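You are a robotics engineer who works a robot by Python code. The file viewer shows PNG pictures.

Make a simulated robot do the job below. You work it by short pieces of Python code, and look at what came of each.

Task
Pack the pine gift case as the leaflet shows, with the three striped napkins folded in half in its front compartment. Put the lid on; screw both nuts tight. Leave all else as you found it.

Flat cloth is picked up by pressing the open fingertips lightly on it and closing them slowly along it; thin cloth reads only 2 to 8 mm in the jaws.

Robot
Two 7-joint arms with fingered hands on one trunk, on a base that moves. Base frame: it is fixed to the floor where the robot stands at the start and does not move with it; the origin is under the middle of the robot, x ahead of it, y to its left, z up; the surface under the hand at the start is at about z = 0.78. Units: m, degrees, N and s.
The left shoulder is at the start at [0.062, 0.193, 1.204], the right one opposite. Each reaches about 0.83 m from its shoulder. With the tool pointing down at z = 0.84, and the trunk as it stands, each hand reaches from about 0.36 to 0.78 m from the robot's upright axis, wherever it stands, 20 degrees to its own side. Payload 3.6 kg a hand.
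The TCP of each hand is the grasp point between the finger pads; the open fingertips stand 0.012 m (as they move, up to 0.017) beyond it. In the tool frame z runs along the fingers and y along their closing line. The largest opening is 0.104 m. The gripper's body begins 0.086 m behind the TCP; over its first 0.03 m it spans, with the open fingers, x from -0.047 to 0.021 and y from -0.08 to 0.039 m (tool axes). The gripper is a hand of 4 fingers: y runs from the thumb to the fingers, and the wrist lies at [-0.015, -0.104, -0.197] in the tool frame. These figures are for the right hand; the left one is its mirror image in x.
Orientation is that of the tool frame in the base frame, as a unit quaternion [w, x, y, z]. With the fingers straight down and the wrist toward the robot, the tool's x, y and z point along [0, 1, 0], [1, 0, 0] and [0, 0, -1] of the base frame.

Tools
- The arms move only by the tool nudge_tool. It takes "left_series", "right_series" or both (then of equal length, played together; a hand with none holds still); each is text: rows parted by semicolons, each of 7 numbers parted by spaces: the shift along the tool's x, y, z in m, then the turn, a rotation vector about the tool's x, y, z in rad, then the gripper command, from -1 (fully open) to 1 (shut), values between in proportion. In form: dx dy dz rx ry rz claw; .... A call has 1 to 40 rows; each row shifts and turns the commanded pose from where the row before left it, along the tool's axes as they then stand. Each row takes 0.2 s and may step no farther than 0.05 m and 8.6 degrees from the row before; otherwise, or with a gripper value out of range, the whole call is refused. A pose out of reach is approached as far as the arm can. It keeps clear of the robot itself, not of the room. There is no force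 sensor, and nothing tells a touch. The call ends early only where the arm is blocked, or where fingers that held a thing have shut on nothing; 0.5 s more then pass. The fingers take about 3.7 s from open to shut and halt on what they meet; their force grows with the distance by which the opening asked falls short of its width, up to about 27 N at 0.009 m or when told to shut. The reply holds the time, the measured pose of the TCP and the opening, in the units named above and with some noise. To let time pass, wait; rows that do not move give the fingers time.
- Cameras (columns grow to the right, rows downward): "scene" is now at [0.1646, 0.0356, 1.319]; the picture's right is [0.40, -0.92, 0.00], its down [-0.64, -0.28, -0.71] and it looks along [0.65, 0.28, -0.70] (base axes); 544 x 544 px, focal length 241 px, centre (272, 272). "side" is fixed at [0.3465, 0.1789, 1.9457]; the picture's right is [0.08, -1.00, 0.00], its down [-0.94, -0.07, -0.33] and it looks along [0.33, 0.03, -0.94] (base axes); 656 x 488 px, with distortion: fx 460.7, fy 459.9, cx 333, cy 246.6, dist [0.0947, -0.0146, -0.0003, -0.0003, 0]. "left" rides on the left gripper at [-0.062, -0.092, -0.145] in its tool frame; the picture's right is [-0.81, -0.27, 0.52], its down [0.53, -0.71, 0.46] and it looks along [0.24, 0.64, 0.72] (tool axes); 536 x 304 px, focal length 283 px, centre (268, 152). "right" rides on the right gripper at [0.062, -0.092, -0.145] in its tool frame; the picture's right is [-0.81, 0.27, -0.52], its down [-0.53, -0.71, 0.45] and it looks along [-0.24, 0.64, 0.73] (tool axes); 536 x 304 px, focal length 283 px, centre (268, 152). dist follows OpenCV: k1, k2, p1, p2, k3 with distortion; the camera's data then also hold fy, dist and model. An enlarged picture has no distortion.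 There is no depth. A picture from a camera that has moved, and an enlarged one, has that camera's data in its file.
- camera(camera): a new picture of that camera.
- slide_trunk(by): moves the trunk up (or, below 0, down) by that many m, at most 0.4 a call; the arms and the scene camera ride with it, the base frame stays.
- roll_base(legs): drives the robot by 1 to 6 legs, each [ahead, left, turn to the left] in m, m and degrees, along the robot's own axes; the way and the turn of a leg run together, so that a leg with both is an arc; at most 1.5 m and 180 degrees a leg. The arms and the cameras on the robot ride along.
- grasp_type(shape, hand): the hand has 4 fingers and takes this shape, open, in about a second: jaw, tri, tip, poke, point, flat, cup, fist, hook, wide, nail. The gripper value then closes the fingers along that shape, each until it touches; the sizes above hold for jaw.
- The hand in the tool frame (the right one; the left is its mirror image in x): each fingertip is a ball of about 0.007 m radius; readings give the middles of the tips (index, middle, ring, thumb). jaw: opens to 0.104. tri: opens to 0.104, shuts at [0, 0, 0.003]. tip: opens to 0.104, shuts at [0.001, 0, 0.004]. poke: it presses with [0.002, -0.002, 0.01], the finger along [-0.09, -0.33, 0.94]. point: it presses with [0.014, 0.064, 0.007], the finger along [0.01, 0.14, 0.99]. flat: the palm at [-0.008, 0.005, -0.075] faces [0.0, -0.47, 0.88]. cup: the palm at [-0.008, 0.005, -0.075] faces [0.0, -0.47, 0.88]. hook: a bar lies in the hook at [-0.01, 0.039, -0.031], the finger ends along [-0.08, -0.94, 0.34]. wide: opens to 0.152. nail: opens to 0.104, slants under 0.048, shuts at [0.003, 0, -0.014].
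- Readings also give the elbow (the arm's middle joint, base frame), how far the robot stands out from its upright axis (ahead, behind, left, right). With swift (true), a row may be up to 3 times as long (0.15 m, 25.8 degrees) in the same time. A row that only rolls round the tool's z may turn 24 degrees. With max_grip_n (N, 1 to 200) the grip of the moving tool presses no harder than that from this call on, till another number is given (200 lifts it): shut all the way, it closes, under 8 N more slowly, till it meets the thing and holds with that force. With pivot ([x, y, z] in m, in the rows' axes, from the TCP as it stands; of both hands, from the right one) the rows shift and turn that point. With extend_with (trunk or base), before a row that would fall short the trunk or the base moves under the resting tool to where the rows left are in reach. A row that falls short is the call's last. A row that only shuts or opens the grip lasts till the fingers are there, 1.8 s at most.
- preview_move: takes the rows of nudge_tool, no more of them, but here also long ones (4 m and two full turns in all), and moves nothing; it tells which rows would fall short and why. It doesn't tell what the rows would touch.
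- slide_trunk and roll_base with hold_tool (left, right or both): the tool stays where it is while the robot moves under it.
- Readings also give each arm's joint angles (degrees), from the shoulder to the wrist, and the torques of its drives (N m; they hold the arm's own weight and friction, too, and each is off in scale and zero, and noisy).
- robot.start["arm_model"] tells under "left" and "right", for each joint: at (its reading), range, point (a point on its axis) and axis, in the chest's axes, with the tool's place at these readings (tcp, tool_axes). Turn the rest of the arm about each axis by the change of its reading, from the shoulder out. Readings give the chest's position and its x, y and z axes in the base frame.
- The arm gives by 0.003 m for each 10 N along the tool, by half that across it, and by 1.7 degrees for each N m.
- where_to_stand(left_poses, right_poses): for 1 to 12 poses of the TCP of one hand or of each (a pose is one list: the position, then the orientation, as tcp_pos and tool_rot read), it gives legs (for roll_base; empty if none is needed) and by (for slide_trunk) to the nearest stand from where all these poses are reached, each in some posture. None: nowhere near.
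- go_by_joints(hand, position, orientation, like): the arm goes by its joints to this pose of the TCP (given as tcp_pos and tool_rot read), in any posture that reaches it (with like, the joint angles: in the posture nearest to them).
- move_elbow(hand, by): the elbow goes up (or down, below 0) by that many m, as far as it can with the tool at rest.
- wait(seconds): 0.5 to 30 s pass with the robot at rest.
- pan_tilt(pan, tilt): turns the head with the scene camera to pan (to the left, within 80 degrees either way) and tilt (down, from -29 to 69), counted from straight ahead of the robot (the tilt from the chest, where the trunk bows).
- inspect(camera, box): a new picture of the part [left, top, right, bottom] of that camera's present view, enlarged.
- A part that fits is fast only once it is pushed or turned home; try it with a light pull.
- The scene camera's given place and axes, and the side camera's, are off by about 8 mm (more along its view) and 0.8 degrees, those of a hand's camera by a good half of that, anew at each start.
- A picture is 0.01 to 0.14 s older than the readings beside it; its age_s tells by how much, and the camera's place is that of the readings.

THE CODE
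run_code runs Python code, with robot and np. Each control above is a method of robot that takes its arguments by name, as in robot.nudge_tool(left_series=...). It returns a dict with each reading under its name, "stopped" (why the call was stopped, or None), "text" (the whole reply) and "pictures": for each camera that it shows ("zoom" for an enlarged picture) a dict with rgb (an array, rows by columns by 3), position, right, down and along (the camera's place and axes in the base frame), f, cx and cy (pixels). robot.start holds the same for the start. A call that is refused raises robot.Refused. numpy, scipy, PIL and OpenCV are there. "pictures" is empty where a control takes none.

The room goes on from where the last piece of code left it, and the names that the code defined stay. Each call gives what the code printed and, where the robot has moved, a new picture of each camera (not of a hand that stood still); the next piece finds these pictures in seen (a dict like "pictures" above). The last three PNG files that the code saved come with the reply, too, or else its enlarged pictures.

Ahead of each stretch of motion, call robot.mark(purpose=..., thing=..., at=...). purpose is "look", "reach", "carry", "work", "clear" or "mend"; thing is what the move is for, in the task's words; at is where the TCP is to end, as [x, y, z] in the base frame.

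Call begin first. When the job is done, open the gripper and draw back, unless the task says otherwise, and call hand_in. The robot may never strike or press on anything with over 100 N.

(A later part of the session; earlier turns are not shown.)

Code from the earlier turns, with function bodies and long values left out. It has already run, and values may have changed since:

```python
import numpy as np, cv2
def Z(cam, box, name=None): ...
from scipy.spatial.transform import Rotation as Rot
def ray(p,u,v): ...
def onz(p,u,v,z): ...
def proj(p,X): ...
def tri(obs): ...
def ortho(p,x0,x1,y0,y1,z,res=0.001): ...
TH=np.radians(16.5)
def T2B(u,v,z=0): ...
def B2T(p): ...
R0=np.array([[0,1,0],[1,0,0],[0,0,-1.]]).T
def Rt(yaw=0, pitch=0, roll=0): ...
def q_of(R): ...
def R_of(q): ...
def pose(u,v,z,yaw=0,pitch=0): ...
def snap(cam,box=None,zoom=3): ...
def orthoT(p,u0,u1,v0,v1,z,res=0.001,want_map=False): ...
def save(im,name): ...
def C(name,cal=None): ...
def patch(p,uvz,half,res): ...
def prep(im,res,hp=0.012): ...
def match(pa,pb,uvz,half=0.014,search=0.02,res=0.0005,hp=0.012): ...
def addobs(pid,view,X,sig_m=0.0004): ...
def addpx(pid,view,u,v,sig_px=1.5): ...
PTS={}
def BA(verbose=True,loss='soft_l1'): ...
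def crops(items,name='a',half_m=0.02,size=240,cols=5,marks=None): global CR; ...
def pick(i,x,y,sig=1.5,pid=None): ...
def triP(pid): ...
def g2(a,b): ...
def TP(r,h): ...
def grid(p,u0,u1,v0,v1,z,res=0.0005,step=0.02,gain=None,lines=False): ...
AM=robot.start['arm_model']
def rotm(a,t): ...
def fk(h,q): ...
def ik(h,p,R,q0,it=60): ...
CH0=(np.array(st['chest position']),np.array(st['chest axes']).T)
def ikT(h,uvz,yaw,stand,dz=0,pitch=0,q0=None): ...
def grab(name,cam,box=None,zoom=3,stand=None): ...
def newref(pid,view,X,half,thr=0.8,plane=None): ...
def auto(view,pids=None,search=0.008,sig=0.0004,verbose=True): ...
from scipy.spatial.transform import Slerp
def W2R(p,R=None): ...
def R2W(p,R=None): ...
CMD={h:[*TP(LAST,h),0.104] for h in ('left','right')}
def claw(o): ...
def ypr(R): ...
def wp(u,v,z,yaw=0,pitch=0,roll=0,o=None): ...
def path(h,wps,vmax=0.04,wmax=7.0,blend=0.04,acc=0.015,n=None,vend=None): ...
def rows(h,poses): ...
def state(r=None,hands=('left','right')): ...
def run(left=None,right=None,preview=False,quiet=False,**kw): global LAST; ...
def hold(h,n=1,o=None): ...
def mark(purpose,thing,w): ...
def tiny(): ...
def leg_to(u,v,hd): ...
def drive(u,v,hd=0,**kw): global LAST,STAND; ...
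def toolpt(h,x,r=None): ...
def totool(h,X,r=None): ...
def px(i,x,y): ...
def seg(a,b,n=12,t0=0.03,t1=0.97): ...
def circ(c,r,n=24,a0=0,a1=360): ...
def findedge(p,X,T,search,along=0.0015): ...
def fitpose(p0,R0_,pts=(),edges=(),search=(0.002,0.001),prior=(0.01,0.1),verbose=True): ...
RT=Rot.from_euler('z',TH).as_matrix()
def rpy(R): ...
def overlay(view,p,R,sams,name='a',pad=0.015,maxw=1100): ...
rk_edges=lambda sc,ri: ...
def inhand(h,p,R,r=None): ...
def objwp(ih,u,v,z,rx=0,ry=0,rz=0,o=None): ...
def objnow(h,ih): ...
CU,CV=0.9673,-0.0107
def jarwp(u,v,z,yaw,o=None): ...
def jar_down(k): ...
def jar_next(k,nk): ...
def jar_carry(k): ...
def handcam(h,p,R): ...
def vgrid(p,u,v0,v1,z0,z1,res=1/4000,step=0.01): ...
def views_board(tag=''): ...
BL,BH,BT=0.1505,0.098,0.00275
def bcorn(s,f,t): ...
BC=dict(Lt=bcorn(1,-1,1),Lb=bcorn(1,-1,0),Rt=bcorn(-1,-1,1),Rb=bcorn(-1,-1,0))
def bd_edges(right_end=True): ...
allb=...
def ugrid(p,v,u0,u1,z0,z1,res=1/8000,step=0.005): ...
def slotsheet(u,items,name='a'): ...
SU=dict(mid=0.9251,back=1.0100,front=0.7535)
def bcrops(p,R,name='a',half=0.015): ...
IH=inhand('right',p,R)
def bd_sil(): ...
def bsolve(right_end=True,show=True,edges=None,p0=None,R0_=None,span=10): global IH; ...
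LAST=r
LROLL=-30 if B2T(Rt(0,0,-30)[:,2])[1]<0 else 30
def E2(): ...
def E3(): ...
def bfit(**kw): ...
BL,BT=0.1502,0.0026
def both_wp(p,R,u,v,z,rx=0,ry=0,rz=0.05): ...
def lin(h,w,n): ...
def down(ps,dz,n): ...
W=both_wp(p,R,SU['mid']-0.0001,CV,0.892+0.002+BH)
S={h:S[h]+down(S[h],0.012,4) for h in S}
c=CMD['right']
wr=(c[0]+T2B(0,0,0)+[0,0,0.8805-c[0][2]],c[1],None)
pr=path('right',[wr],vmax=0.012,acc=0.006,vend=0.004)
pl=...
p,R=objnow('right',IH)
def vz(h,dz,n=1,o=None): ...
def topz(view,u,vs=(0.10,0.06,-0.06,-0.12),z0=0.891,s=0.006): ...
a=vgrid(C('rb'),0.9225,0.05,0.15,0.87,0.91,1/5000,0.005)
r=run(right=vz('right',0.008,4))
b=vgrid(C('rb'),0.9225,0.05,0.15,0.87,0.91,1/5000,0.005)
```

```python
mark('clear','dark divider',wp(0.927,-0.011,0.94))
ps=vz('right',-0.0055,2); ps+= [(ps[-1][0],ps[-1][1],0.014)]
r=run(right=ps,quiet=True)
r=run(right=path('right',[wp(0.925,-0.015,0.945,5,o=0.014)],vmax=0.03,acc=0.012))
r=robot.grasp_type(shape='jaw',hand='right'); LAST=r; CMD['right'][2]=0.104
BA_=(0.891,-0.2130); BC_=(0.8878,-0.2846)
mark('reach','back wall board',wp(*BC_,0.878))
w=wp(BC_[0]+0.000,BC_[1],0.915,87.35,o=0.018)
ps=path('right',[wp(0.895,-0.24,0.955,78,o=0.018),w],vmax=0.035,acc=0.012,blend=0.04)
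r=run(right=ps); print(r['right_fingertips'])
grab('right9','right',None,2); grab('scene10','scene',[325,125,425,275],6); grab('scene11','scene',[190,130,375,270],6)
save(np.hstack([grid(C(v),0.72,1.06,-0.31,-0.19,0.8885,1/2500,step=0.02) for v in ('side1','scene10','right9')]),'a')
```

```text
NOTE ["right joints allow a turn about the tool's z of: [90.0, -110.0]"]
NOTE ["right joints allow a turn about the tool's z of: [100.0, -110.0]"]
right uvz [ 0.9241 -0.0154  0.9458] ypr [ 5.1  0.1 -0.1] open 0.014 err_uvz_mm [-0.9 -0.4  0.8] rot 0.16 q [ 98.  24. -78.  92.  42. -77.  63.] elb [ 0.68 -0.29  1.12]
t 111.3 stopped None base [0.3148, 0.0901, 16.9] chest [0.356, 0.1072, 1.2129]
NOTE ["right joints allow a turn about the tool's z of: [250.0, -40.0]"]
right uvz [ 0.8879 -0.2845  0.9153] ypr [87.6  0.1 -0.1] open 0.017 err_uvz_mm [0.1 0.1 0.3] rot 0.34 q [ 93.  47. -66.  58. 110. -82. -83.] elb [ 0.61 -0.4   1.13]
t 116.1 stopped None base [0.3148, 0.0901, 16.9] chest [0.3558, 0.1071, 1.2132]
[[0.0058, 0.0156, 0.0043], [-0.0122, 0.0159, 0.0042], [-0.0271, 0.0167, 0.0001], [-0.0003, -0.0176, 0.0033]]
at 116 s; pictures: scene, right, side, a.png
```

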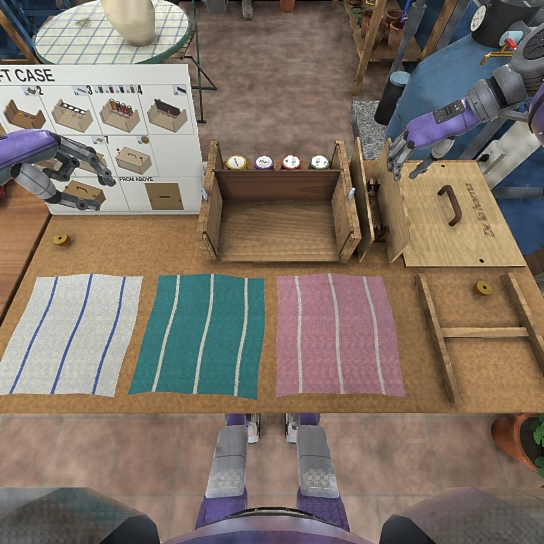

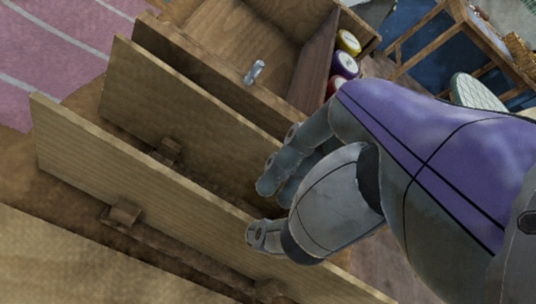

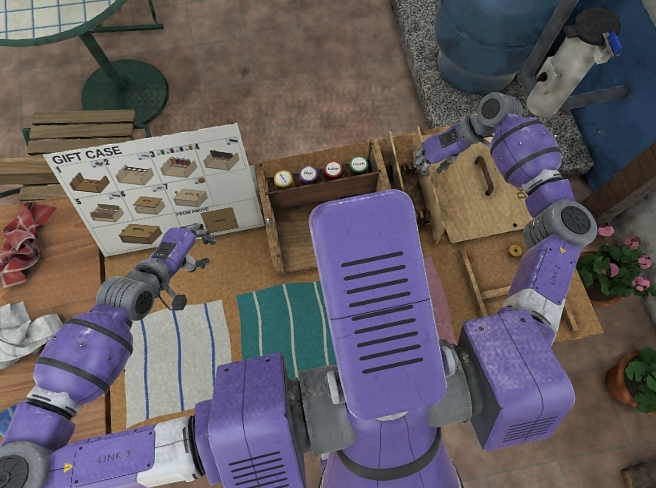

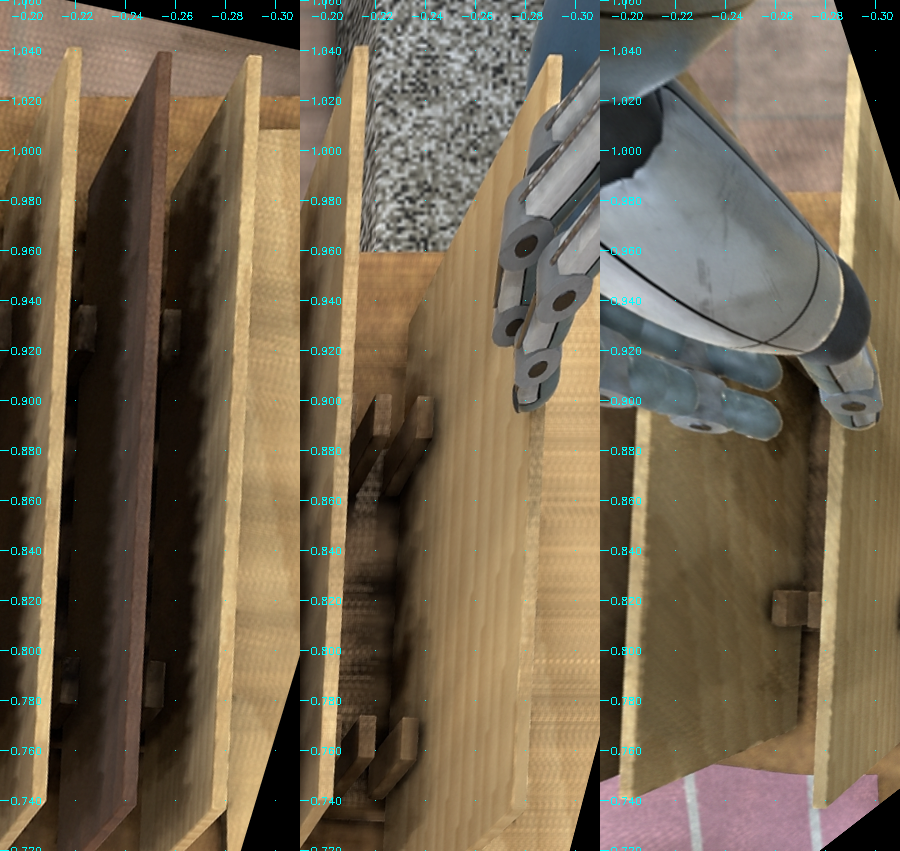

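```python
w=wp(0.8873,-0.2838,0.877,87.35,o=0.018)
r=run(right=path('right',[w],vmax=0.018,acc=0.01)+[(w[0],w[1],0.0)]*2,max_grip_n=8); print(r['right_fingertips'])
mark('carry','back wall board',wp(1.01,CV,0.881))
ps=path('right',[wp(0.8873,-0.2838,1.035,87.35),wp(1.005,CV-0.015,1.03,0),wp(1.011,CV,0.995,0)],blend=0.025,vmax=0.035,wmax=7,acc=0.009)
for q in ps:
    X=[B2T(q[0]+q[1]@np.array([s*0.151,0,0.088])) for s in (1,-1)]; print(np.round(X[0],3),np.round(X[1],3))
r=run(right=ps,preview=True); tiny()
```

```text
NOTE ["right joints allow a turn about the tool's z of: [240.0, -30.0]"]
right uvz [ 0.8873 -0.2837  0.8777] ypr [87.6 -0.  -0.1] open 0.0003 err_uvz_mm [0.  0.1 0.7] rot 0.32 q [ 90.  46. -68.  55. 111. -79. -87.] elb [ 0.61 -0.39  1.12]
t 118.9 stopped None base [0.3148, 0.0901, 16.9] chest [0.3559, 0.1072, 1.2129]
[[0.0057, 0.0069, 0.0038], [-0.0109, 0.0074, 0.0031], [-0.0265, 0.008, 0.0009], [-0.0002, -0.0097, 0.003]]
[ 0.736 -0.277  0.799] [ 1.038 -0.291  0.799]
[ 0.736 -0.277  0.818] [ 1.038 -0.291  0.818]
[ 0.736 -0.277  0.846] [ 1.038 -0.291  0.846]
[ 0.736 -0.277  0.88 ] [ 1.038 -0.291  0.88 ]
[ 0.736 -0.277  0.915] [ 1.038 -0.291  0.915]
[ 0.738 -0.271  0.942] [ 1.04  -0.288  0.942]
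[ 0.749 -0.235  0.947] [ 1.046 -0.289  0.947]
[ 0.762 -0.196  0.946] [ 1.051 -0.286  0.946]
[ 0.778 -0.159  0.946] [ 1.054 -0.282  0.946]
[ 0.796 -0.122  0.945] [ 1.055 -0.278  0.945]
[ 0.816 -0.086  0.945] [ 1.054 -0.273  0.945]
[ 0.838 -0.052  0.945] [ 1.051 -0.266  0.945]
[ 0.861 -0.019  0.944] [ 1.046 -0.257  0.944]
[0.886 0.012 0.944] [ 1.041 -0.247  0.944]
[0.911 0.041 0.943] [ 1.034 -0.235  0.943]
[0.938 0.068 0.943] [ 1.026 -0.221  0.943]
[0.965 0.093 0.943] [ 1.017 -0.204  0.943]
[0.993 0.116 0.942] [ 1.009 -0.186  0.942]
[1.007 0.129 0.931] [ 1.006 -0.173  0.931]
[1.009 0.136 0.915] [ 1.009 -0.166  0.915]
[1.011 0.14  0.907] [ 1.011 -0.162  0.907]
21 rows; every row is in reach
right fingertips at the last pose, as now bent (base frame): [[0.977, 0.284, 0.991], [0.982, 0.268, 0.992], [0.987, 0.252, 0.994], [0.963, 0.273, 0.992]]
at 119 s; pictures: scene, right, side, z.png
```

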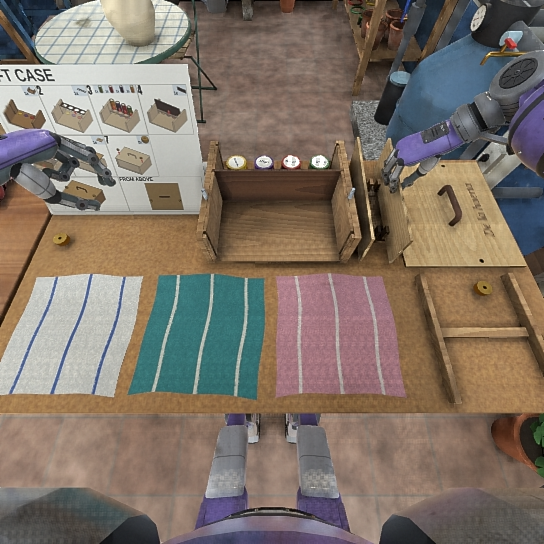

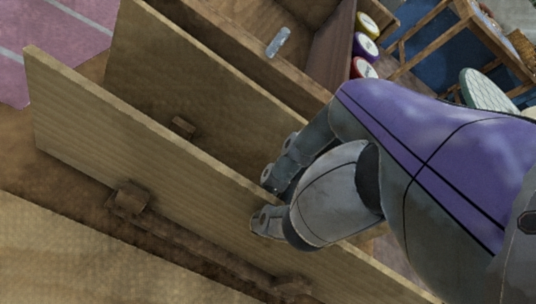

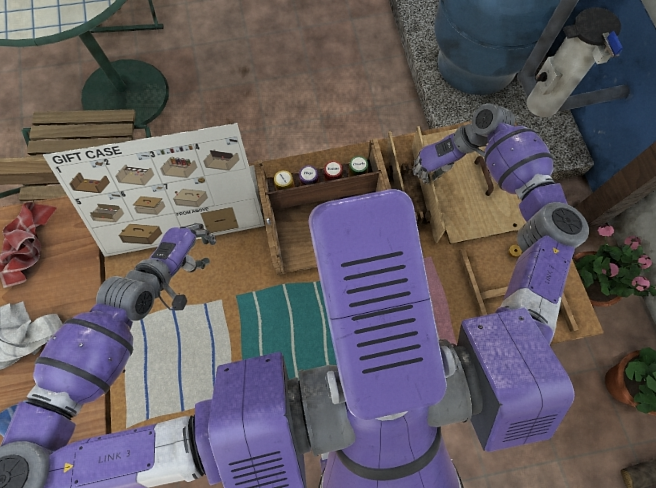

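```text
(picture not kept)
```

```python
r=run(right=ps); print(r['right_fingertips'])
IH=(np.array([0,-0.0015,-0.0112]),R0.T@np.eye(3))
def bfit(**kw):
    grab('sb','scene',[190,60,380,200],6); grab('rb','right',None,3); grab('lb','left',[230,0,480,180],4); grab('db','side',[245,115,355,197],6)
    return bsolve(**kw)
p,R=bfit(span=10); overlay('lb',p,R,allb,'b',pad=0.04)
```

```text
NOTE ["right joints allow a turn about the tool's z of: [50.0, -60.0]"]
right uvz [ 1.0105 -0.0107  0.9951] ypr [0.  0.  0.2] open 0.0 err_uvz_mm [-0.5 -0.   0.1] rot 0.16 q [111.  13. -85.  63.  55. -69.  56.] elb [ 0.7  -0.23  1.19]
t 123.6 stopped None base [0.3148, 0.0901, 16.9] chest [0.3561, 0.1071, 1.2128]
[[0.0062, 0.0084, 0.0041], [-0.0111, 0.0075, 0.0036], [-0.0265, 0.0054, -0.0001], [0.0, -0.0087, 0.004]]
pts res mm []
sb n24 -0.08±0.06 | sb n12 0.08±0.02 | sb n8 0.12±0.04 | sb n10 -0.06±0.13 | rb n14 -0.12±0.03 | rb n24 0.02±0.08 | lb n20 0.03±0.11 | lb n10 -0.61±0.79 | db n10 0.10±0.12 | db n9 0.14±0.53 | sb n10 0.50±0.19 | lb n6 -0.23±0.12
fit 139 / 160 [ 1.0105 -0.0103  1.0058] [-1.05  1.27 -4.98] [ 0.0004  0.     -0.0107]
Lb [1.0212 0.138  0.9051]
Rb [ 0.9952 -0.1618  0.9106]
in hand [-1.2135  1.2832 -5.008 ]
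at 124 s; pictures: scene, right, side, a.png, b.png
```

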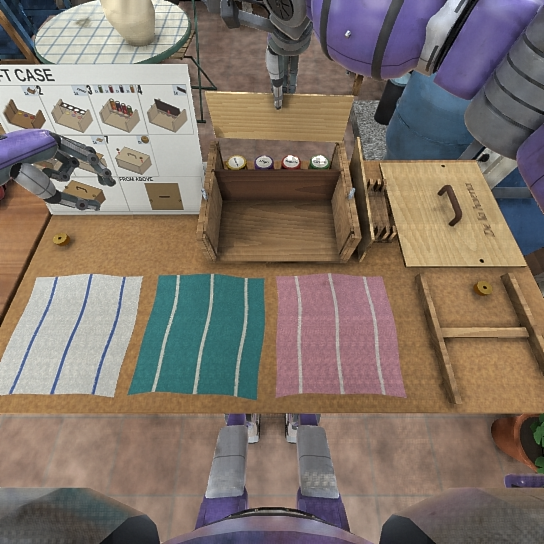

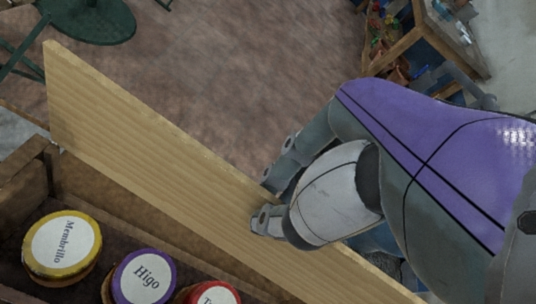

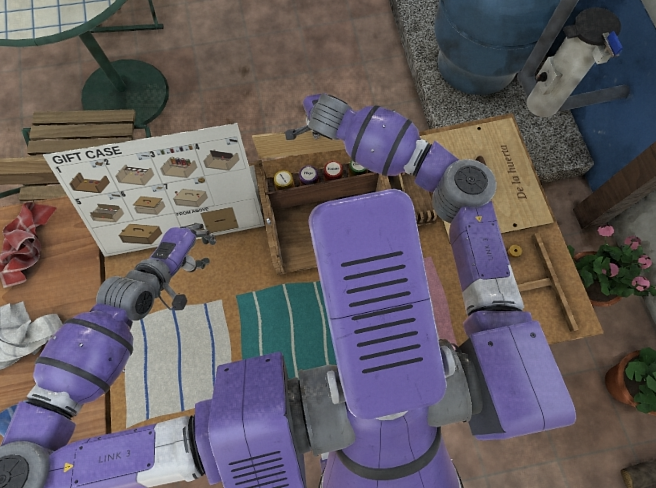

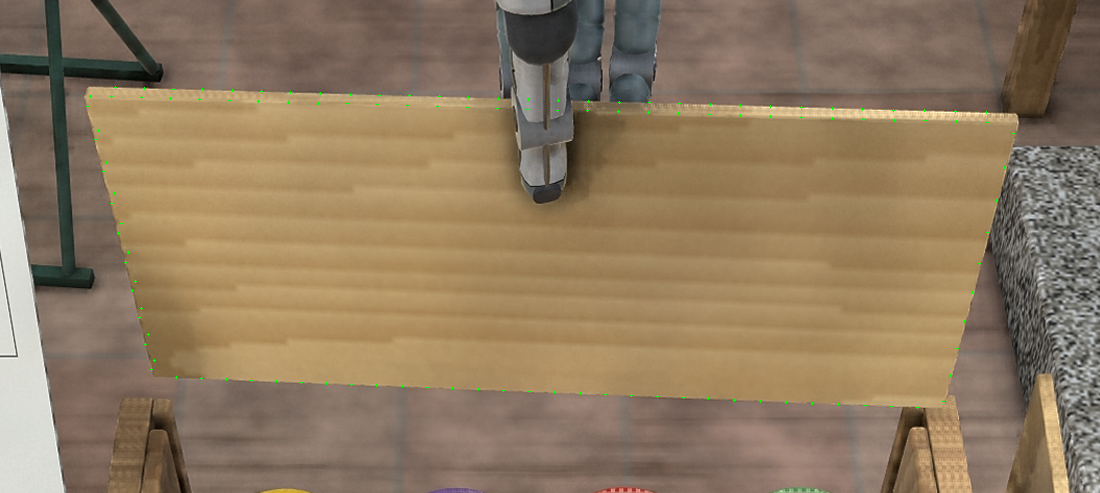

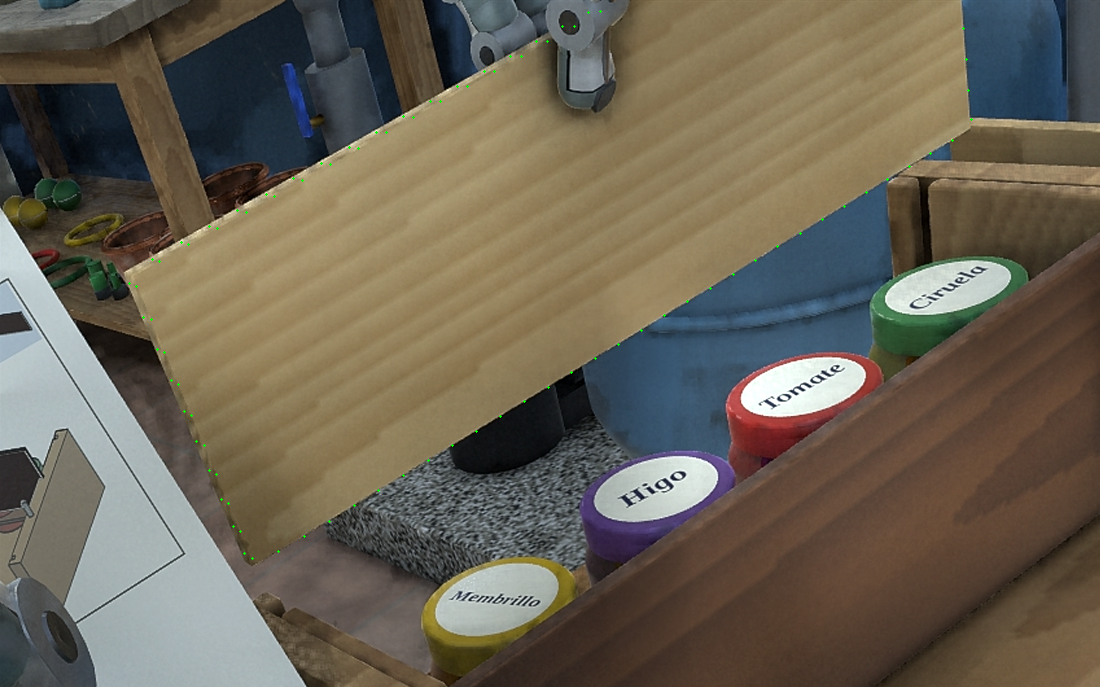

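```python
BL=0.151
w=objwp(IH,SU['back']+0.0003,CV,0.892+0.0018+BH,0,0,0.05)
r=run(right=path('right',[w],vmax=0.006,wmax=2,acc=0.004)); print(r['right_fingertips'])
p,R=bfit(span=8)
```

```text
NOTE ["right joints allow a turn about the tool's z of: [60.0, -60.0]"]
right uvz [ 1.01   -0.0105  0.9809] ypr [5.  1.4 1. ] open 0.0 err_uvz_mm [-0.5  0.4 -0.2] rot 0.14 q [109.  15. -85.  66.  54. -64.  53.] elb [ 0.7  -0.24  1.18]
t 124.7 stopped None base [0.3148, 0.0901, 16.9] chest [0.3561, 0.1072, 1.2128]
[[0.0062, 0.0084, 0.0041], [-0.0111, 0.0075, 0.0036], [-0.0265, 0.0054, -0.0001], [0.0, -0.0087, 0.004]]
pts res mm []
sb n24 -0.11±0.10 | sb n12 0.02±0.05 | sb n8 0.08±0.04 | sb n10 0.24±0.34 | rb n14 -0.25±0.05 | rb n24 -0.18±0.05 | lb n20 0.09±0.13 | lb n9 -0.49±0.77 | db n10 0.18±0.07 | db n10 0.33±0.31 | sb n10 0.07±0.46 | lb n8 -0.26±0.11
fit 143 / 160 [ 1.0098 -0.0103  0.9916] [ 0.12 -0.01  0.1 ] [ 0.0004  0.     -0.0107]
Lb [1.0095 0.1404 0.8939]
Rb [ 1.0101 -0.1606  0.8933]
in hand [-0.963   1.32   -4.9313]
at 125 s; pictures: scene, right, side, a.png
```

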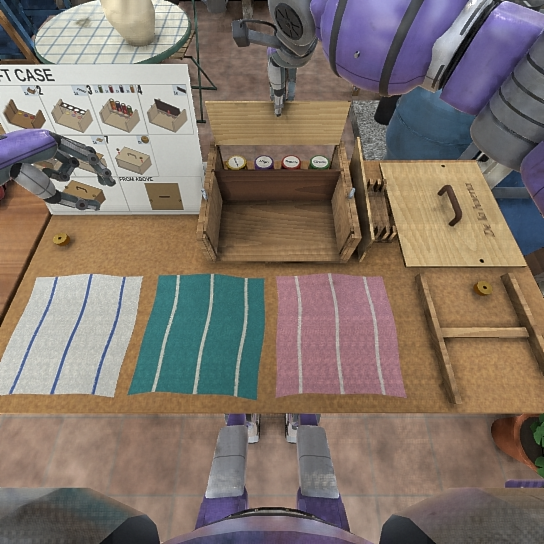

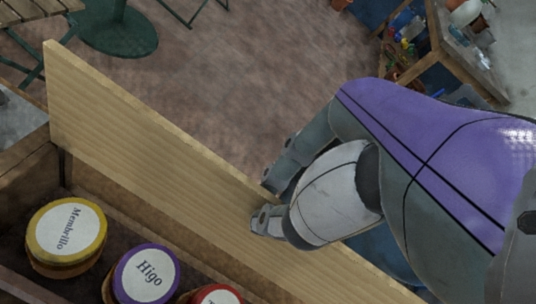

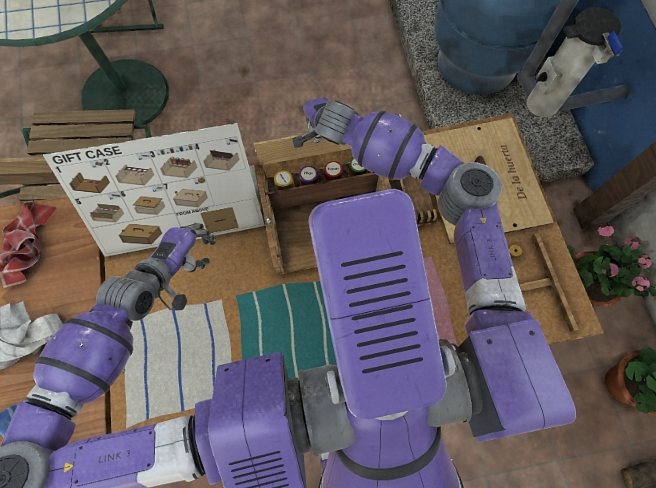

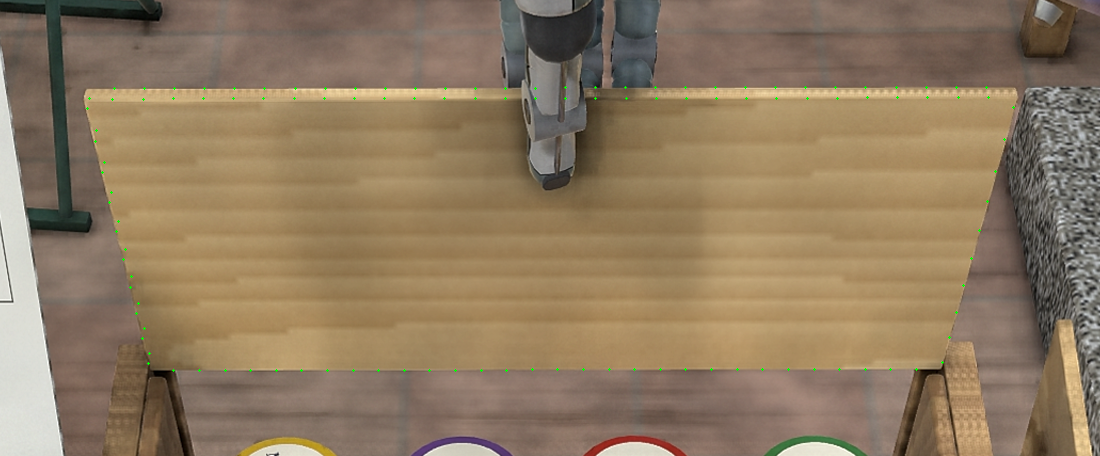

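```python
def slide_in(u,edges=None):
    w=objwp(IH,u+0.0003,CV,0.892-0.012+BH,0,0,0.05)
    r=run(right=lin('right',w,3))
    p,R=bfit(span=4,edges=edges); z=[B2T(p+R@(np.array(BC[k])*[0,1,1]))[2] for k in ('Lb','Rb')]
    if max(z)>0.885: print('not in'); return False
    c=CMD['right']; tz=totool('right',p)[2]
    wr=(c[0]+[0,0,0.8908+tz-0.0025-c[0][2]],c[1],None)
    r=run(right=path('right',[wr],vmax=0.014,acc=0.007,vend=0.004)); print(r['right_fingertips'],r['right_joint torques'])
    return True
if slide_in(SU['back']):
    grab('lb','left',[230,0,480,180],4); grab('sb','scene',[190,110,380,230],6)
    p,R=objnow('right',IH); print(B2T(p),rpy(R))
    overlay('lb',p,R,allb,'a',pad=0.04); overlay('sb',p,R,allb,'b',pad=0.03)
```

```text
NOTE ["right joints allow a turn about the tool's z of: [60.0, -60.0]"]
right uvz [ 1.0103 -0.0108  0.9674] ypr [5.  1.4 1. ] open 0.0 err_uvz_mm [-0.3  0.2  0.1] rot 0.13 q [108.  15. -85.  66.  53. -63.  53.] elb [ 0.7  -0.24  1.17]
t 125.7 stopped None base [0.3148, 0.0901, 16.9] chest [0.3561, 0.1072, 1.2128]
pts res mm []
sb n24 -0.05±0.14 | sb n12 0.01±0.04 | sb n7 0.11±0.04 | sb n9 0.26±0.36 | rb n14 -0.23±0.03 | rb n24 -0.14±0.03 | lb n19 0.10±0.45 | lb n10 -0.24±0.09 | db n10 0.18±0.18 | db n10 0.23±0.27 | sb n10 0.27±0.41 | lb n8 -0.33±0.46
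fit 145 / 160 [ 1.0099 -0.0105  0.9783] [-0.02 -0.09 -0.05] [ 0.0005 -0.0001 -0.0109]
Lb [1.0102 0.14   0.8802]
Rb [ 1.0099 -0.161   0.8803]
in hand [-1.1103  1.2412 -5.0847]
NOTE ["right joints allow a turn about the tool's z of: [50.0, -50.0]"]
right uvz [ 1.0102 -0.011   0.88  ] ypr [5.  1.5 1. ] open 0.0 err_uvz_mm [-0.4 -0.1  2.6] rot 0.22 q [100.  12. -89.  59.  48. -54.  55.] elb [ 0.69 -0.23  1.12]
t 127.8 stopped None base [0.3148, 0.0901, 16.9] chest [0.3555, 0.107, 1.213]
[[0.0066, 0.0081, 0.0043], [-0.0111, 0.0075, 0.0036], [-0.0272, 0.0069, 0.0008], [0.0014, -0.0084, 0.0052]] [15.18, -1.56, 4.51, 1.16, -0.28, 0.25, 0.05]
[ 1.0098 -0.0108  0.8909] [ 0.05 -0.18 -0.05]
at 128 s; pictures: scene, right, side, a.png, b.png
```

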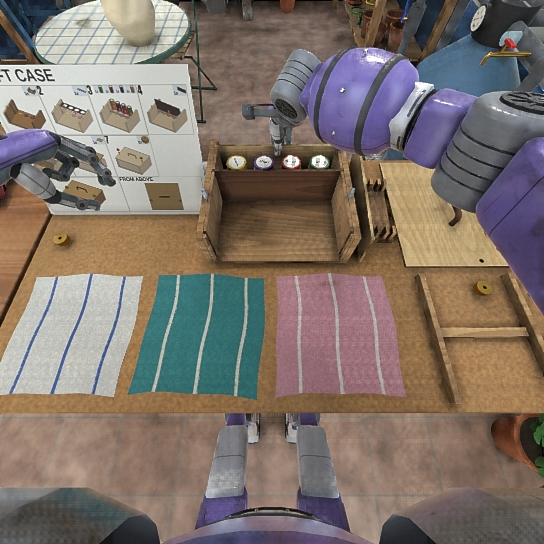

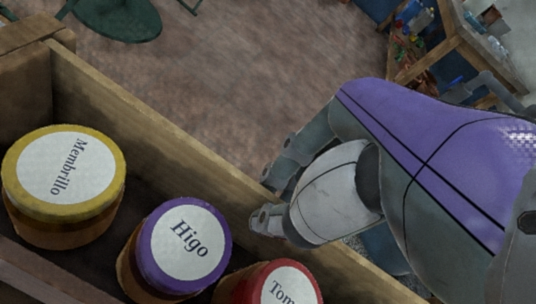

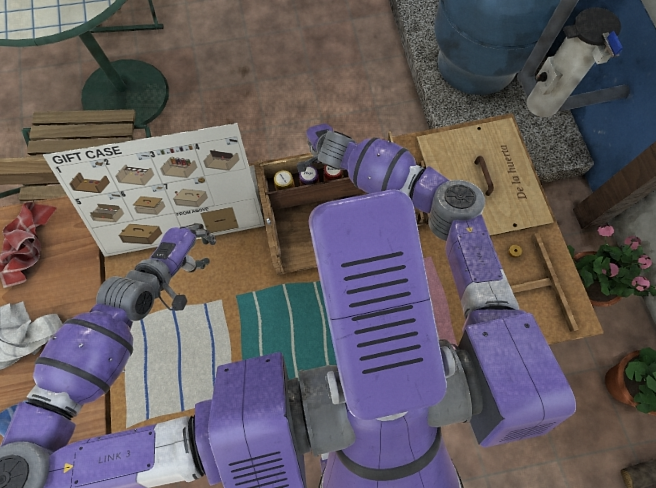

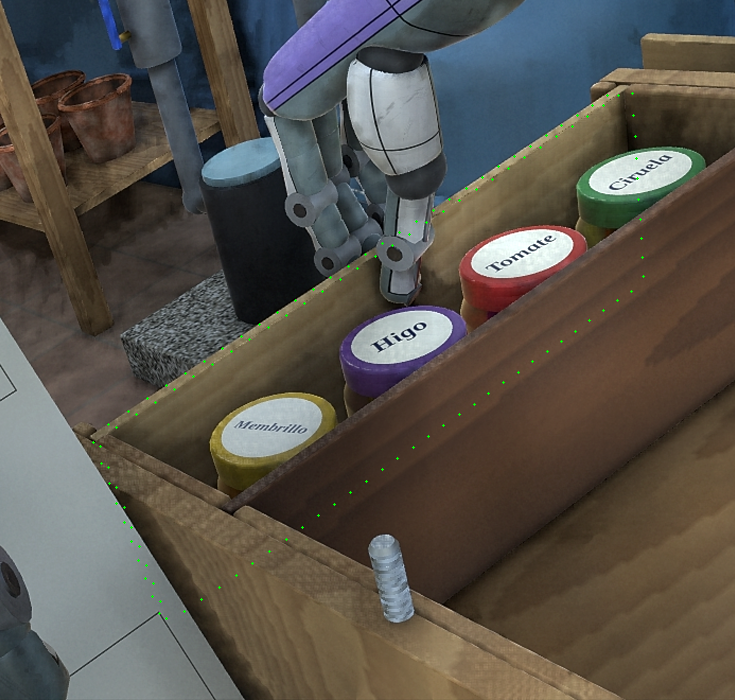

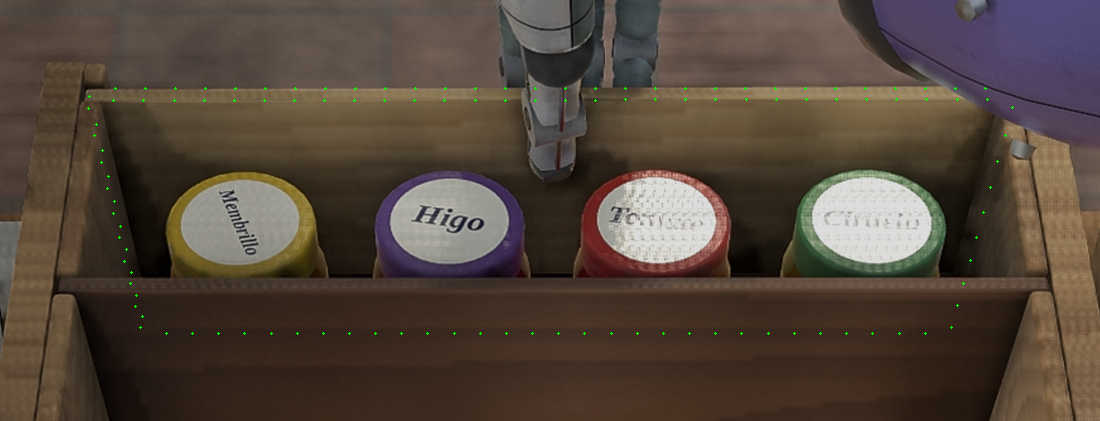

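```python
save(grid(C('scene3'),0.43,0.73,-0.29,0.57,0.781,1/1300,step=0.05),'a')
for k in ['p1','p3','p5','p6','p8','p9','t1','t3','t5','t6','t8','w1','w3','w5','w6']: print(k,B2T(PTS[k]),end='; ')
print()
def ikT(h,uvz,R,stand,dz=0,q0=None):
    bu,bv,hd=stand; Rb=Rot.from_euler('z',TH+np.radians(hd)).as_matrix(); b=T2B(bu,bv,0)
    cp=b+Rb@(CH0[0]+[0,0,dz]); cR=Rb@CH0[1]
    q,err,pt=ik(h,cR.T@(T2B(*uvz)-cp),cR.T@R,q0 if q0 is not None else [90,20,-75,90,40,-75,60])
    m=AM[h]; return q,err,np.minimum(q-m['lo'],m['hi']-q).min(),B2T(cR@pt[3]+cp)
def nR(h,pitch=0,yaw=0): 
    s=1 if h=='right' else -1; return Rt(5*s+yaw,pitch,6*s)
print(B2T(nR('right')[:,2]),B2T(nR('left')[:,2]))
for stand in [(0.16,0.14,0),(0.20,0.14,0),(0.24,0.14,0)]:
    print(stand)
    for nm,(u,v,z,pit) in dict(white=(0.58,0.423,0.79,0),whiteup=(0.58,0.423,1.03,0),teal=(0.58,0.14,0.79,0),pink=(0.58,-0.138,0.79,0),lay0=(0.905,CV,0.92,20),lay1=(0.79,CV,0.815,35)).items():
        s=''
        for h,sg in (('left',1),('right',-1)):
            q,err,mg,el=ikT(h,(u,v+sg*0.075,z),nR(h,pit),stand); s+=f' {h} {np.round(q)} e{err:.3f} m{mg:.0f} {np.round(el,2)}'
        print('  ',nm,s)
```

```text
p1 [ 0.7056 -0.0081  0.7819]; p3 [ 0.7129 -0.1346  0.7812]; p5 [ 0.7055 -0.2564  0.781 ]; p6 [ 0.4556 -0.0055  0.7807]; p8 [ 0.4609 -0.1324  0.7811]; p9 [ 0.4565 -0.254   0.7816]; t1 [0.7094 0.2677 0.7812]; t3 [0.7129 0.1421 0.7812]; t5 [0.7015 0.0191 0.7807]; t6 [0.4496 0.0307 0.7807]; t8 [0.46   0.1505 0.781 ]; w1 [0.7035 0.5542 0.7813]; w3 [0.7123 0.4274 0.7812]; w5 [0.7056 0.3047 0.7814]; w6 [0.4516 0.5533 0.7812]; 
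[-0.0091  0.1041 -0.9945] [-0.0091 -0.1041 -0.9945]
(0.16, 0.14, 0)
   white  left [ 60.  83. -74. 109.  40. -22.  52.] e0.000 m35 [0.27 0.64 1.16] right [ 72.  -7. -87.  82.  10. -82.  87.] e0.000 m16 [0.45 0.02 1.  ]
   whiteup  left [ 84.  99. -58. 124.  84. -52.  27.] e0.000 m20 [0.21 0.64 1.23] right [125.  -8. -94.  98.  62. -85. 105.] e0.000 m15 [0.52 0.02 1.26]
   teal  left [ 64.  44. -78. 121.  13. -71.  78.] e0.000 m23 [0.38 0.53 1.02] right [ 64.  44. -78. 121.  13. -71.  78.] e0.000 m23 [ 0.38 -0.25  1.02]
   pink  left [ 72.  -6. -87.  83.  10. -82.  87.] e0.000 m17 [0.45 0.27 1.  ] right [ 60.  83. -74. 109.  38. -23.  54.] e0.000 m35 [ 0.27 -0.36  1.15]
   lay0  left [ 95.  -3. -76.  41.  22. -41.  61.] e0.000 m20 [0.52 0.29 1.11] right [ 90.  37. -68.  61.  51. -30.  29.] e0.000 m59 [ 0.47 -0.22  1.1 ]
   lay1  left [ 68.   9. -74.  72. -30. -50.  92.] e0.000 m32 [0.44 0.35 0.98] right [ 53.  45. -52.  85. -26. -20.  89.] e0.000 m59 [ 0.35 -0.26  1.  ]
(0.2, 0.14, 0)
   white  left [ 55.  88. -75. 115.  25. -20.  67.] e0.000 m29 [0.29 0.64 1.18] right [ 68.  -7. -88.  88.   6. -88.  89.] e0.000 m16 [0.47 0.01 0.98]
   whiteup  left [ 85. 108. -61. 131.  87. -47.  26.] e0.000 m13 [0.21 0.64 1.25] right [128. -10. -95. 104.  64. -87. 113.] e0.000 m13 [0.56 0.03 1.27]
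   teal  left [ 60.  46. -79. 128.   7. -74.  81.] e0.000 m16 [0.4  0.54 1.01] right [ 60.  46. -79. 128.   7. -74.  81.] e0.000 m16 [ 0.4  -0.26  1.01]
   pink  left [ 68.  -6. -88.  90.   6. -88.  89.] e0.000 m17 [0.47 0.27 0.98] right [ 55.  88. -75. 115.  24. -21.  68.] e0.000 m29 [ 0.29 -0.36  1.17]
   lay0  left [ 91.   5. -75.  61.  16. -51.  67.] e0.000 m28 [0.55 0.33 1.08] right [ 86.  44. -68.  76.  42. -34.  41.] e0.000 m67 [ 0.48 -0.25  1.1 ]
   lay1  left [ 64.  12. -76.  82. -32. -56.  91.] e0.000 m35 [0.46 0.37 0.97] right [ 48.  51. -52.  95. -31. -25.  95.] e0.000 m49 [ 0.36 -0.28  1.01]
(0.24, 0.14, 0)
   white  left [ 53.  93. -79. 120.   5. -19.  86.] e0.000 m24 [0.31 0.65 1.2 ] right [ 63.  -7. -89.  93.   1. -93.  89.] e0.000 m16 [0.49 0.02 0.96]
   whiteup  left [ 87. 117. -66. 137.  89. -44.  23.] e0.000 m7 [0.2  0.62 1.27] right [131. -12. -95. 109.  67. -89. 120.] e0.000 m11 [0.59 0.04 1.28]
   teal  left [ 55.  47. -80. 134.   1. -78.  83.] e0.000 m10 [0.42 0.54 1.01] right [ 55.  47. -80. 134.   1. -78.  83.] e0.000 m10 [ 0.42 -0.26  1.01]
   pink  left [ 63.  -6. -89.  95.   1. -93.  89.] e0.000 m17 [0.49 0.27 0.96] right [ 52.  93. -79. 121.   5. -20.  86.] e0.000 m23 [ 0.31 -0.37  1.2 ]
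   lay0  left [ 88.   9. -75.  75.  13. -59.  71.] e0.000 m32 [0.58 0.36 1.07] right [ 82.  51. -67.  89.  35. -37.  49.] e0.000 m55 [ 0.49 -0.28  1.1 ]
   lay1  left [ 61.  14. -77.  90. -34. -61.  90.] e0.000 m37 [0.49 0.38 0.96] right [ 43.  56. -53. 102. -37. -29. 101.] e0.000 m42 [ 0.38 -0.3   1.02]
at 128 s; pictures: a.png
```

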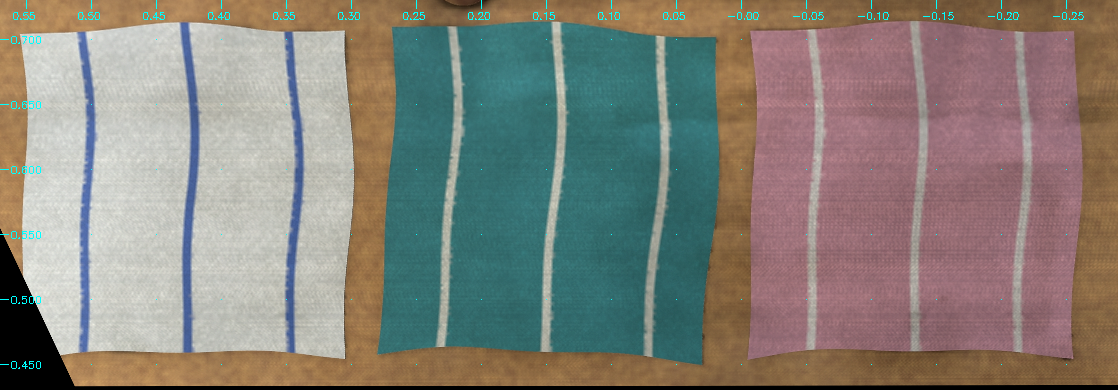

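```python
mark('clear','back wall board',wp(1.01,CV,0.95))
c=CMD['right']
r=run(right=[(c[0]+[0,0,0.002],c[1],0.0),(c[0]+[0,0,0.002],c[1],0.014)],quiet=True)
r=robot.grasp_type(shape='jaw',hand='left'); LAST=r; CMD['left'][2]=0.104
SG=dict(left=1,right=-1); D=0.075
def nwp(h,u,v,z,pitch=0,yaw=0,o=None,d=None):
    d=D if d is None else d; a=np.radians(yaw); s=SG[h]
    p,R=W2R(T2B(u-s*d*np.sin(a),v+s*d*np.cos(a),z),nR(h,pitch,yaw)); return (p,R,o)
du,dv=0.327-0.20,-0.003-0.14
def prev_long(seq):
    S={h:[nwp(h,u+du,v+dv,z,p,o=0.05) for u,v,z,p in seq] for h in SG}
    r=robot.preview_move(**{h+'_series':rows(h,S[h]) for h in S}); print(r['text'])
prev_long([(0.58,0.14,0.95,0),(0.58,0.14,0.79,0),(0.58,0.14,1.0,0),(0.72,CV,1.0,15),(0.905,CV,0.92,25),(0.79,CV,0.815,35),(0.72,CV,0.9,20),(0.58,-0.132,0.85,0),(0.58,-0.132,0.79,0),(0.58,-0.132,0.95,0),(0.72,CV,0.95,15)])
prev_long([(0.58,0.14,0.95,0),(0.58,0.427,0.88,0),(0.58,0.427,0.79,0),(0.58,0.427,0.95,0),(0.6,0.1,0.95,0),(0.72,CV,0.95,15),(0.905,CV,0.92,25)])
tiny()
```

```text
NOTE ["right joints allow a turn about the tool's z of: [50.0, -50.0]"]
left hand would fall short: row 1, 2, 3 (row 1: joint 4 at its end (1 is at the shoulder); short by 0.104 m and 11.0 degrees; the last pose is in reach with the trunk moved by 0.05 m; with extend_with the robot looks for a place from which the rows are in reach)
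right hand would fall short: row 1, 3, 4 (row 1: joint 4 at its end (1 is at the shoulder); short by 0.009 m and 0.0 degrees; another posture of the arm reaches the last pose; with extend_with the robot looks for a place from which the rows are in reach)
left fingertips at the last pose, as now bent (base frame): [[0.891, 0.17, 0.963], [0.887, 0.186, 0.96], [0.879, 0.201, 0.959], [0.779, 0.153, 0.933]]
right fingertips at the last pose, as now bent (base frame): [[0.888, 0.031, 0.951], [0.894, 0.016, 0.949], [0.9, -0.001, 0.951], [0.864, 0.015, 0.943]]
left hand would fall short: row 1, 2, 5 (row 1: joint 4 at its end (1 is at the shoulder); short by 0.104 m and 11.0 degrees; the last pose is in reach with the trunk moved by -0.1 m; with extend_with the robot looks for a place from which the rows are in reach)
right hand would fall short: row 1 (row 1: joint 4 at its end (1 is at the shoulder); short by 0.009 m and 0.0 degrees; another posture of the arm reaches the last pose; with extend_with the robot looks for a place from which the rows are in reach)
left fingertips at the last pose, as now bent (base frame): [[1.065, 0.222, 0.943], [1.062, 0.239, 0.94], [1.054, 0.253, 0.939], [0.96, 0.207, 0.894]]
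right fingertips at the last pose, as now bent (base frame): [[1.065, 0.084, 0.923], [1.072, 0.069, 0.922], [1.077, 0.052, 0.924], [1.042, 0.069, 0.911]]
at 130 s; pictures: scene, right, left, side, z.png
```

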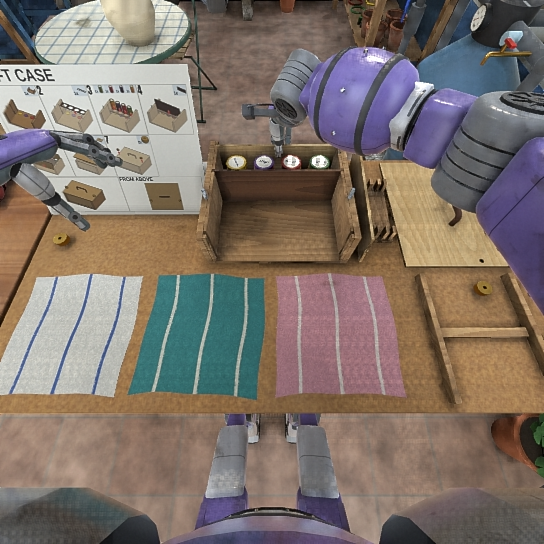

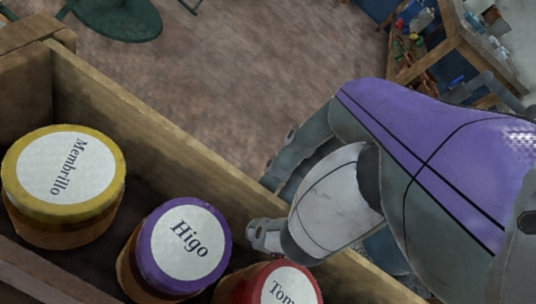

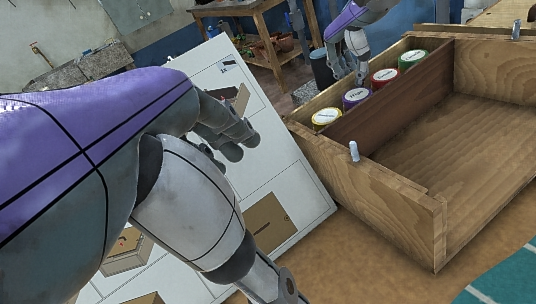

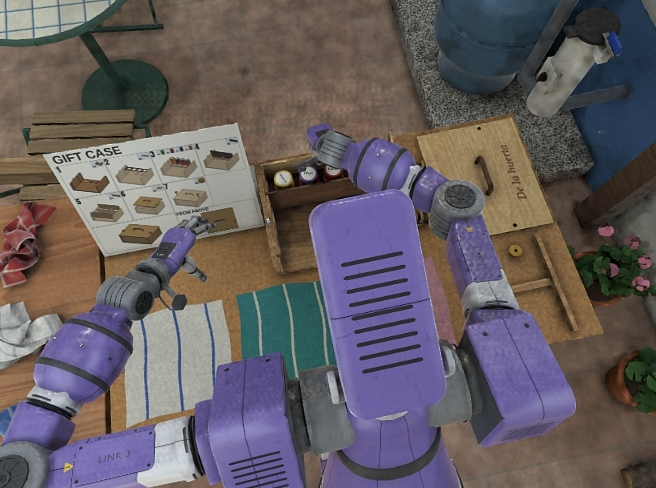

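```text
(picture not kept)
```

```python
def prev_long(seq,hands=('left','right')):
    S={h:[nwp(h,u+du,v+dv,z,p,o=0.05) for u,v,z,p in seq] for h in hands}
    r=robot.preview_move(**{h+'_series':rows(h,S[h]) for h in S}); print('\n'.join(l for l in r['text'].split('\n') if 'fingertips' not in l)); print()
for bu in (0.18,0.16):
    du,dv=0.327-bu,-0.003-0.14; print(bu)
    prev_long([(bu+0.48,0.14,0.96,0),(0.58,0.14,0.84,0),(0.58,0.14,0.79,0),(0.59,0.14,0.92,0),(0.72,CV,0.94,15),(0.905,CV,0.92,25),(0.79,CV,0.815,35),(0.70,CV,0.86,20),(0.58,-0.132,0.84,0),(0.58,-0.132,0.79,0),(0.59,-0.132,0.92,0),(0.72,CV,0.94,15)])
    prev_long([(bu+0.48,0.14,0.96,0),(0.79,CV,0.815,35),(0.68,CV,0.86,20),(0.58,0.15,0.85,0),(0.58,0.427,0.84,0),(0.58,0.427,0.79,0),(0.59,0.427,0.92,0),(0.62,0.1,0.92,0),(0.72,CV,0.94,15),(0.905,CV,0.92,25)])
tiny()
```

```text
0.18
every row is in reach

every row is in reach

0.16
every row is in reach

every row is in reach
at 130 s; pictures: scene, side, z.png
```

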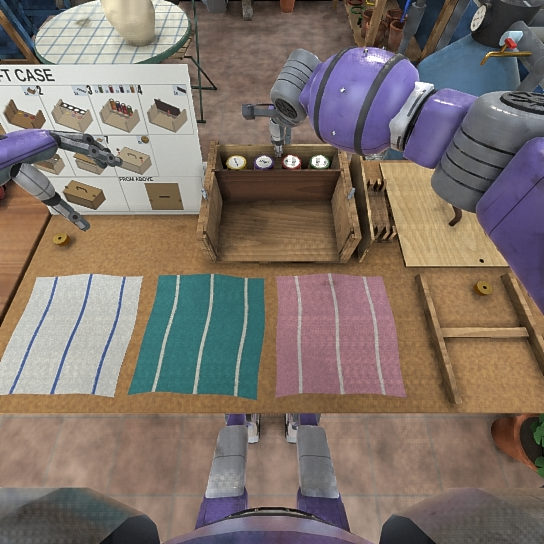

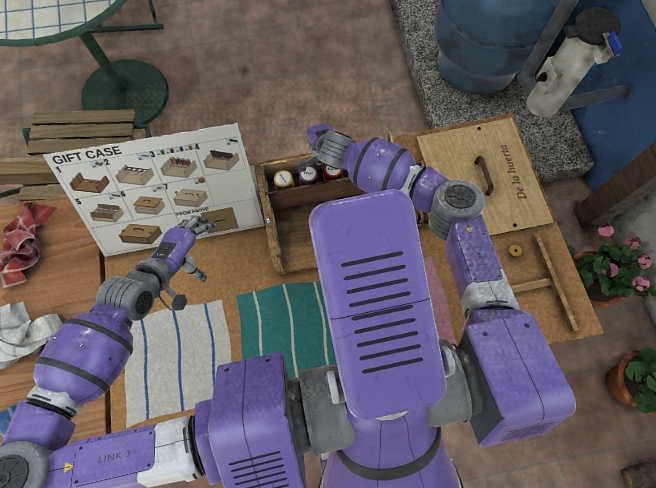

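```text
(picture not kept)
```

```python
BU,BV=0.18,0.14
OP=0.05
mark('reach','teal napkin',nwp('right',0.583,0.145,0.79))
pr=path('right',[wp(1.005,-0.013,0.955,5,o=0.014),nwp('right',0.807,-0.003,0.96,o=OP)],acc=0.012,vmax=0.035,blend=0.04)
pl=path('left',[nwp('left',0.807,-0.003,0.96,o=OP)],acc=0.01,vmax=0.03,n=len(pr))
r=run(left=pl,right=pr,preview=True)
if 'every row is in reach' in r['text']:
    r=run(left=pl,right=pr)
    r=drive(BU,BV); print(r['left_fingertips'],r['right_fingertips'])
tiny()
```

```text
11 rows; every row is in reach
left fingertips at the last pose, as now bent (base frame): [[0.811, 0.304, 0.958], [0.807, 0.32, 0.956], [0.799, 0.335, 0.956], [0.695, 0.286, 0.959]]
right fingertips at the last pose, as now bent (base frame): [[0.806, 0.164, 0.957], [0.812, 0.149, 0.955], [0.819, 0.132, 0.957], [0.781, 0.148, 0.957]]
NOTE ["left joints allow a turn about the tool's z of: [230.0, -100.0]", "right joints allow a turn about the tool's z of: [100.0, -230.0]"]
left uvz [0.8073 0.0724 0.9611] ypr [-5.   0.2 -5.8] open 0.0495 err_uvz_mm [0.3 0.4 1.1] rot 0.25 q [ 82.  41. -62. 125.  39. -88.  68.] elb [0.61 0.38 1.08]
right uvz [ 0.8065 -0.0788  0.9602] ypr [5.  0.2 5.7] open 0.0485 err_uvz_mm [-0.5 -0.8  0.2] rot 0.38 q [102.  47. -86. 126.  45. -76.  80.] elb [ 0.62 -0.4   1.16]
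t 132.9 stopped None base [0.3148, 0.0901, 16.9] chest [0.356, 0.1071, 1.2132]
leg [-0.14716343539224605, 0.14322527542921784, -0.4114112034634388]
left uvz [0.6615 0.21   0.9611] ypr [-5.4  0.2 -5.9] open 0.0495 err_uvz_mm [0. 0. 0.] rot 0.0 q [ 82.  41. -62. 125.  39. -88.  68.] elb [0.47 0.52 1.08]
right uvz [0.6599 0.0593 0.9604] ypr [4.6 0.  6. ] open 0.0485 err_uvz_mm [0. 0. 0.] rot 0.0 q [102.  47. -86. 126.  45. -76.  79.] elb [ 0.47 -0.26  1.16]
t 135.1 stopped None base [0.1322, 0.1832, 16.0] chest [0.176, 0.2006, 1.2132]
[0.1788 0.1381 0.    ]
[[-0.0062, 0.0317, 0.0033], [0.0109, 0.0317, 0.0035], [0.0265, 0.0329, -0.0006], [0.0004, -0.0333, 0.0028]] [[0.0056, 0.0323, 0.0044], [-0.0111, 0.0328, 0.0043], [-0.0281, 0.0326, 0.0002], [-0.0002, -0.0322, 0.0033]]
at 135 s; pictures: scene, right, left, side, z.png
```

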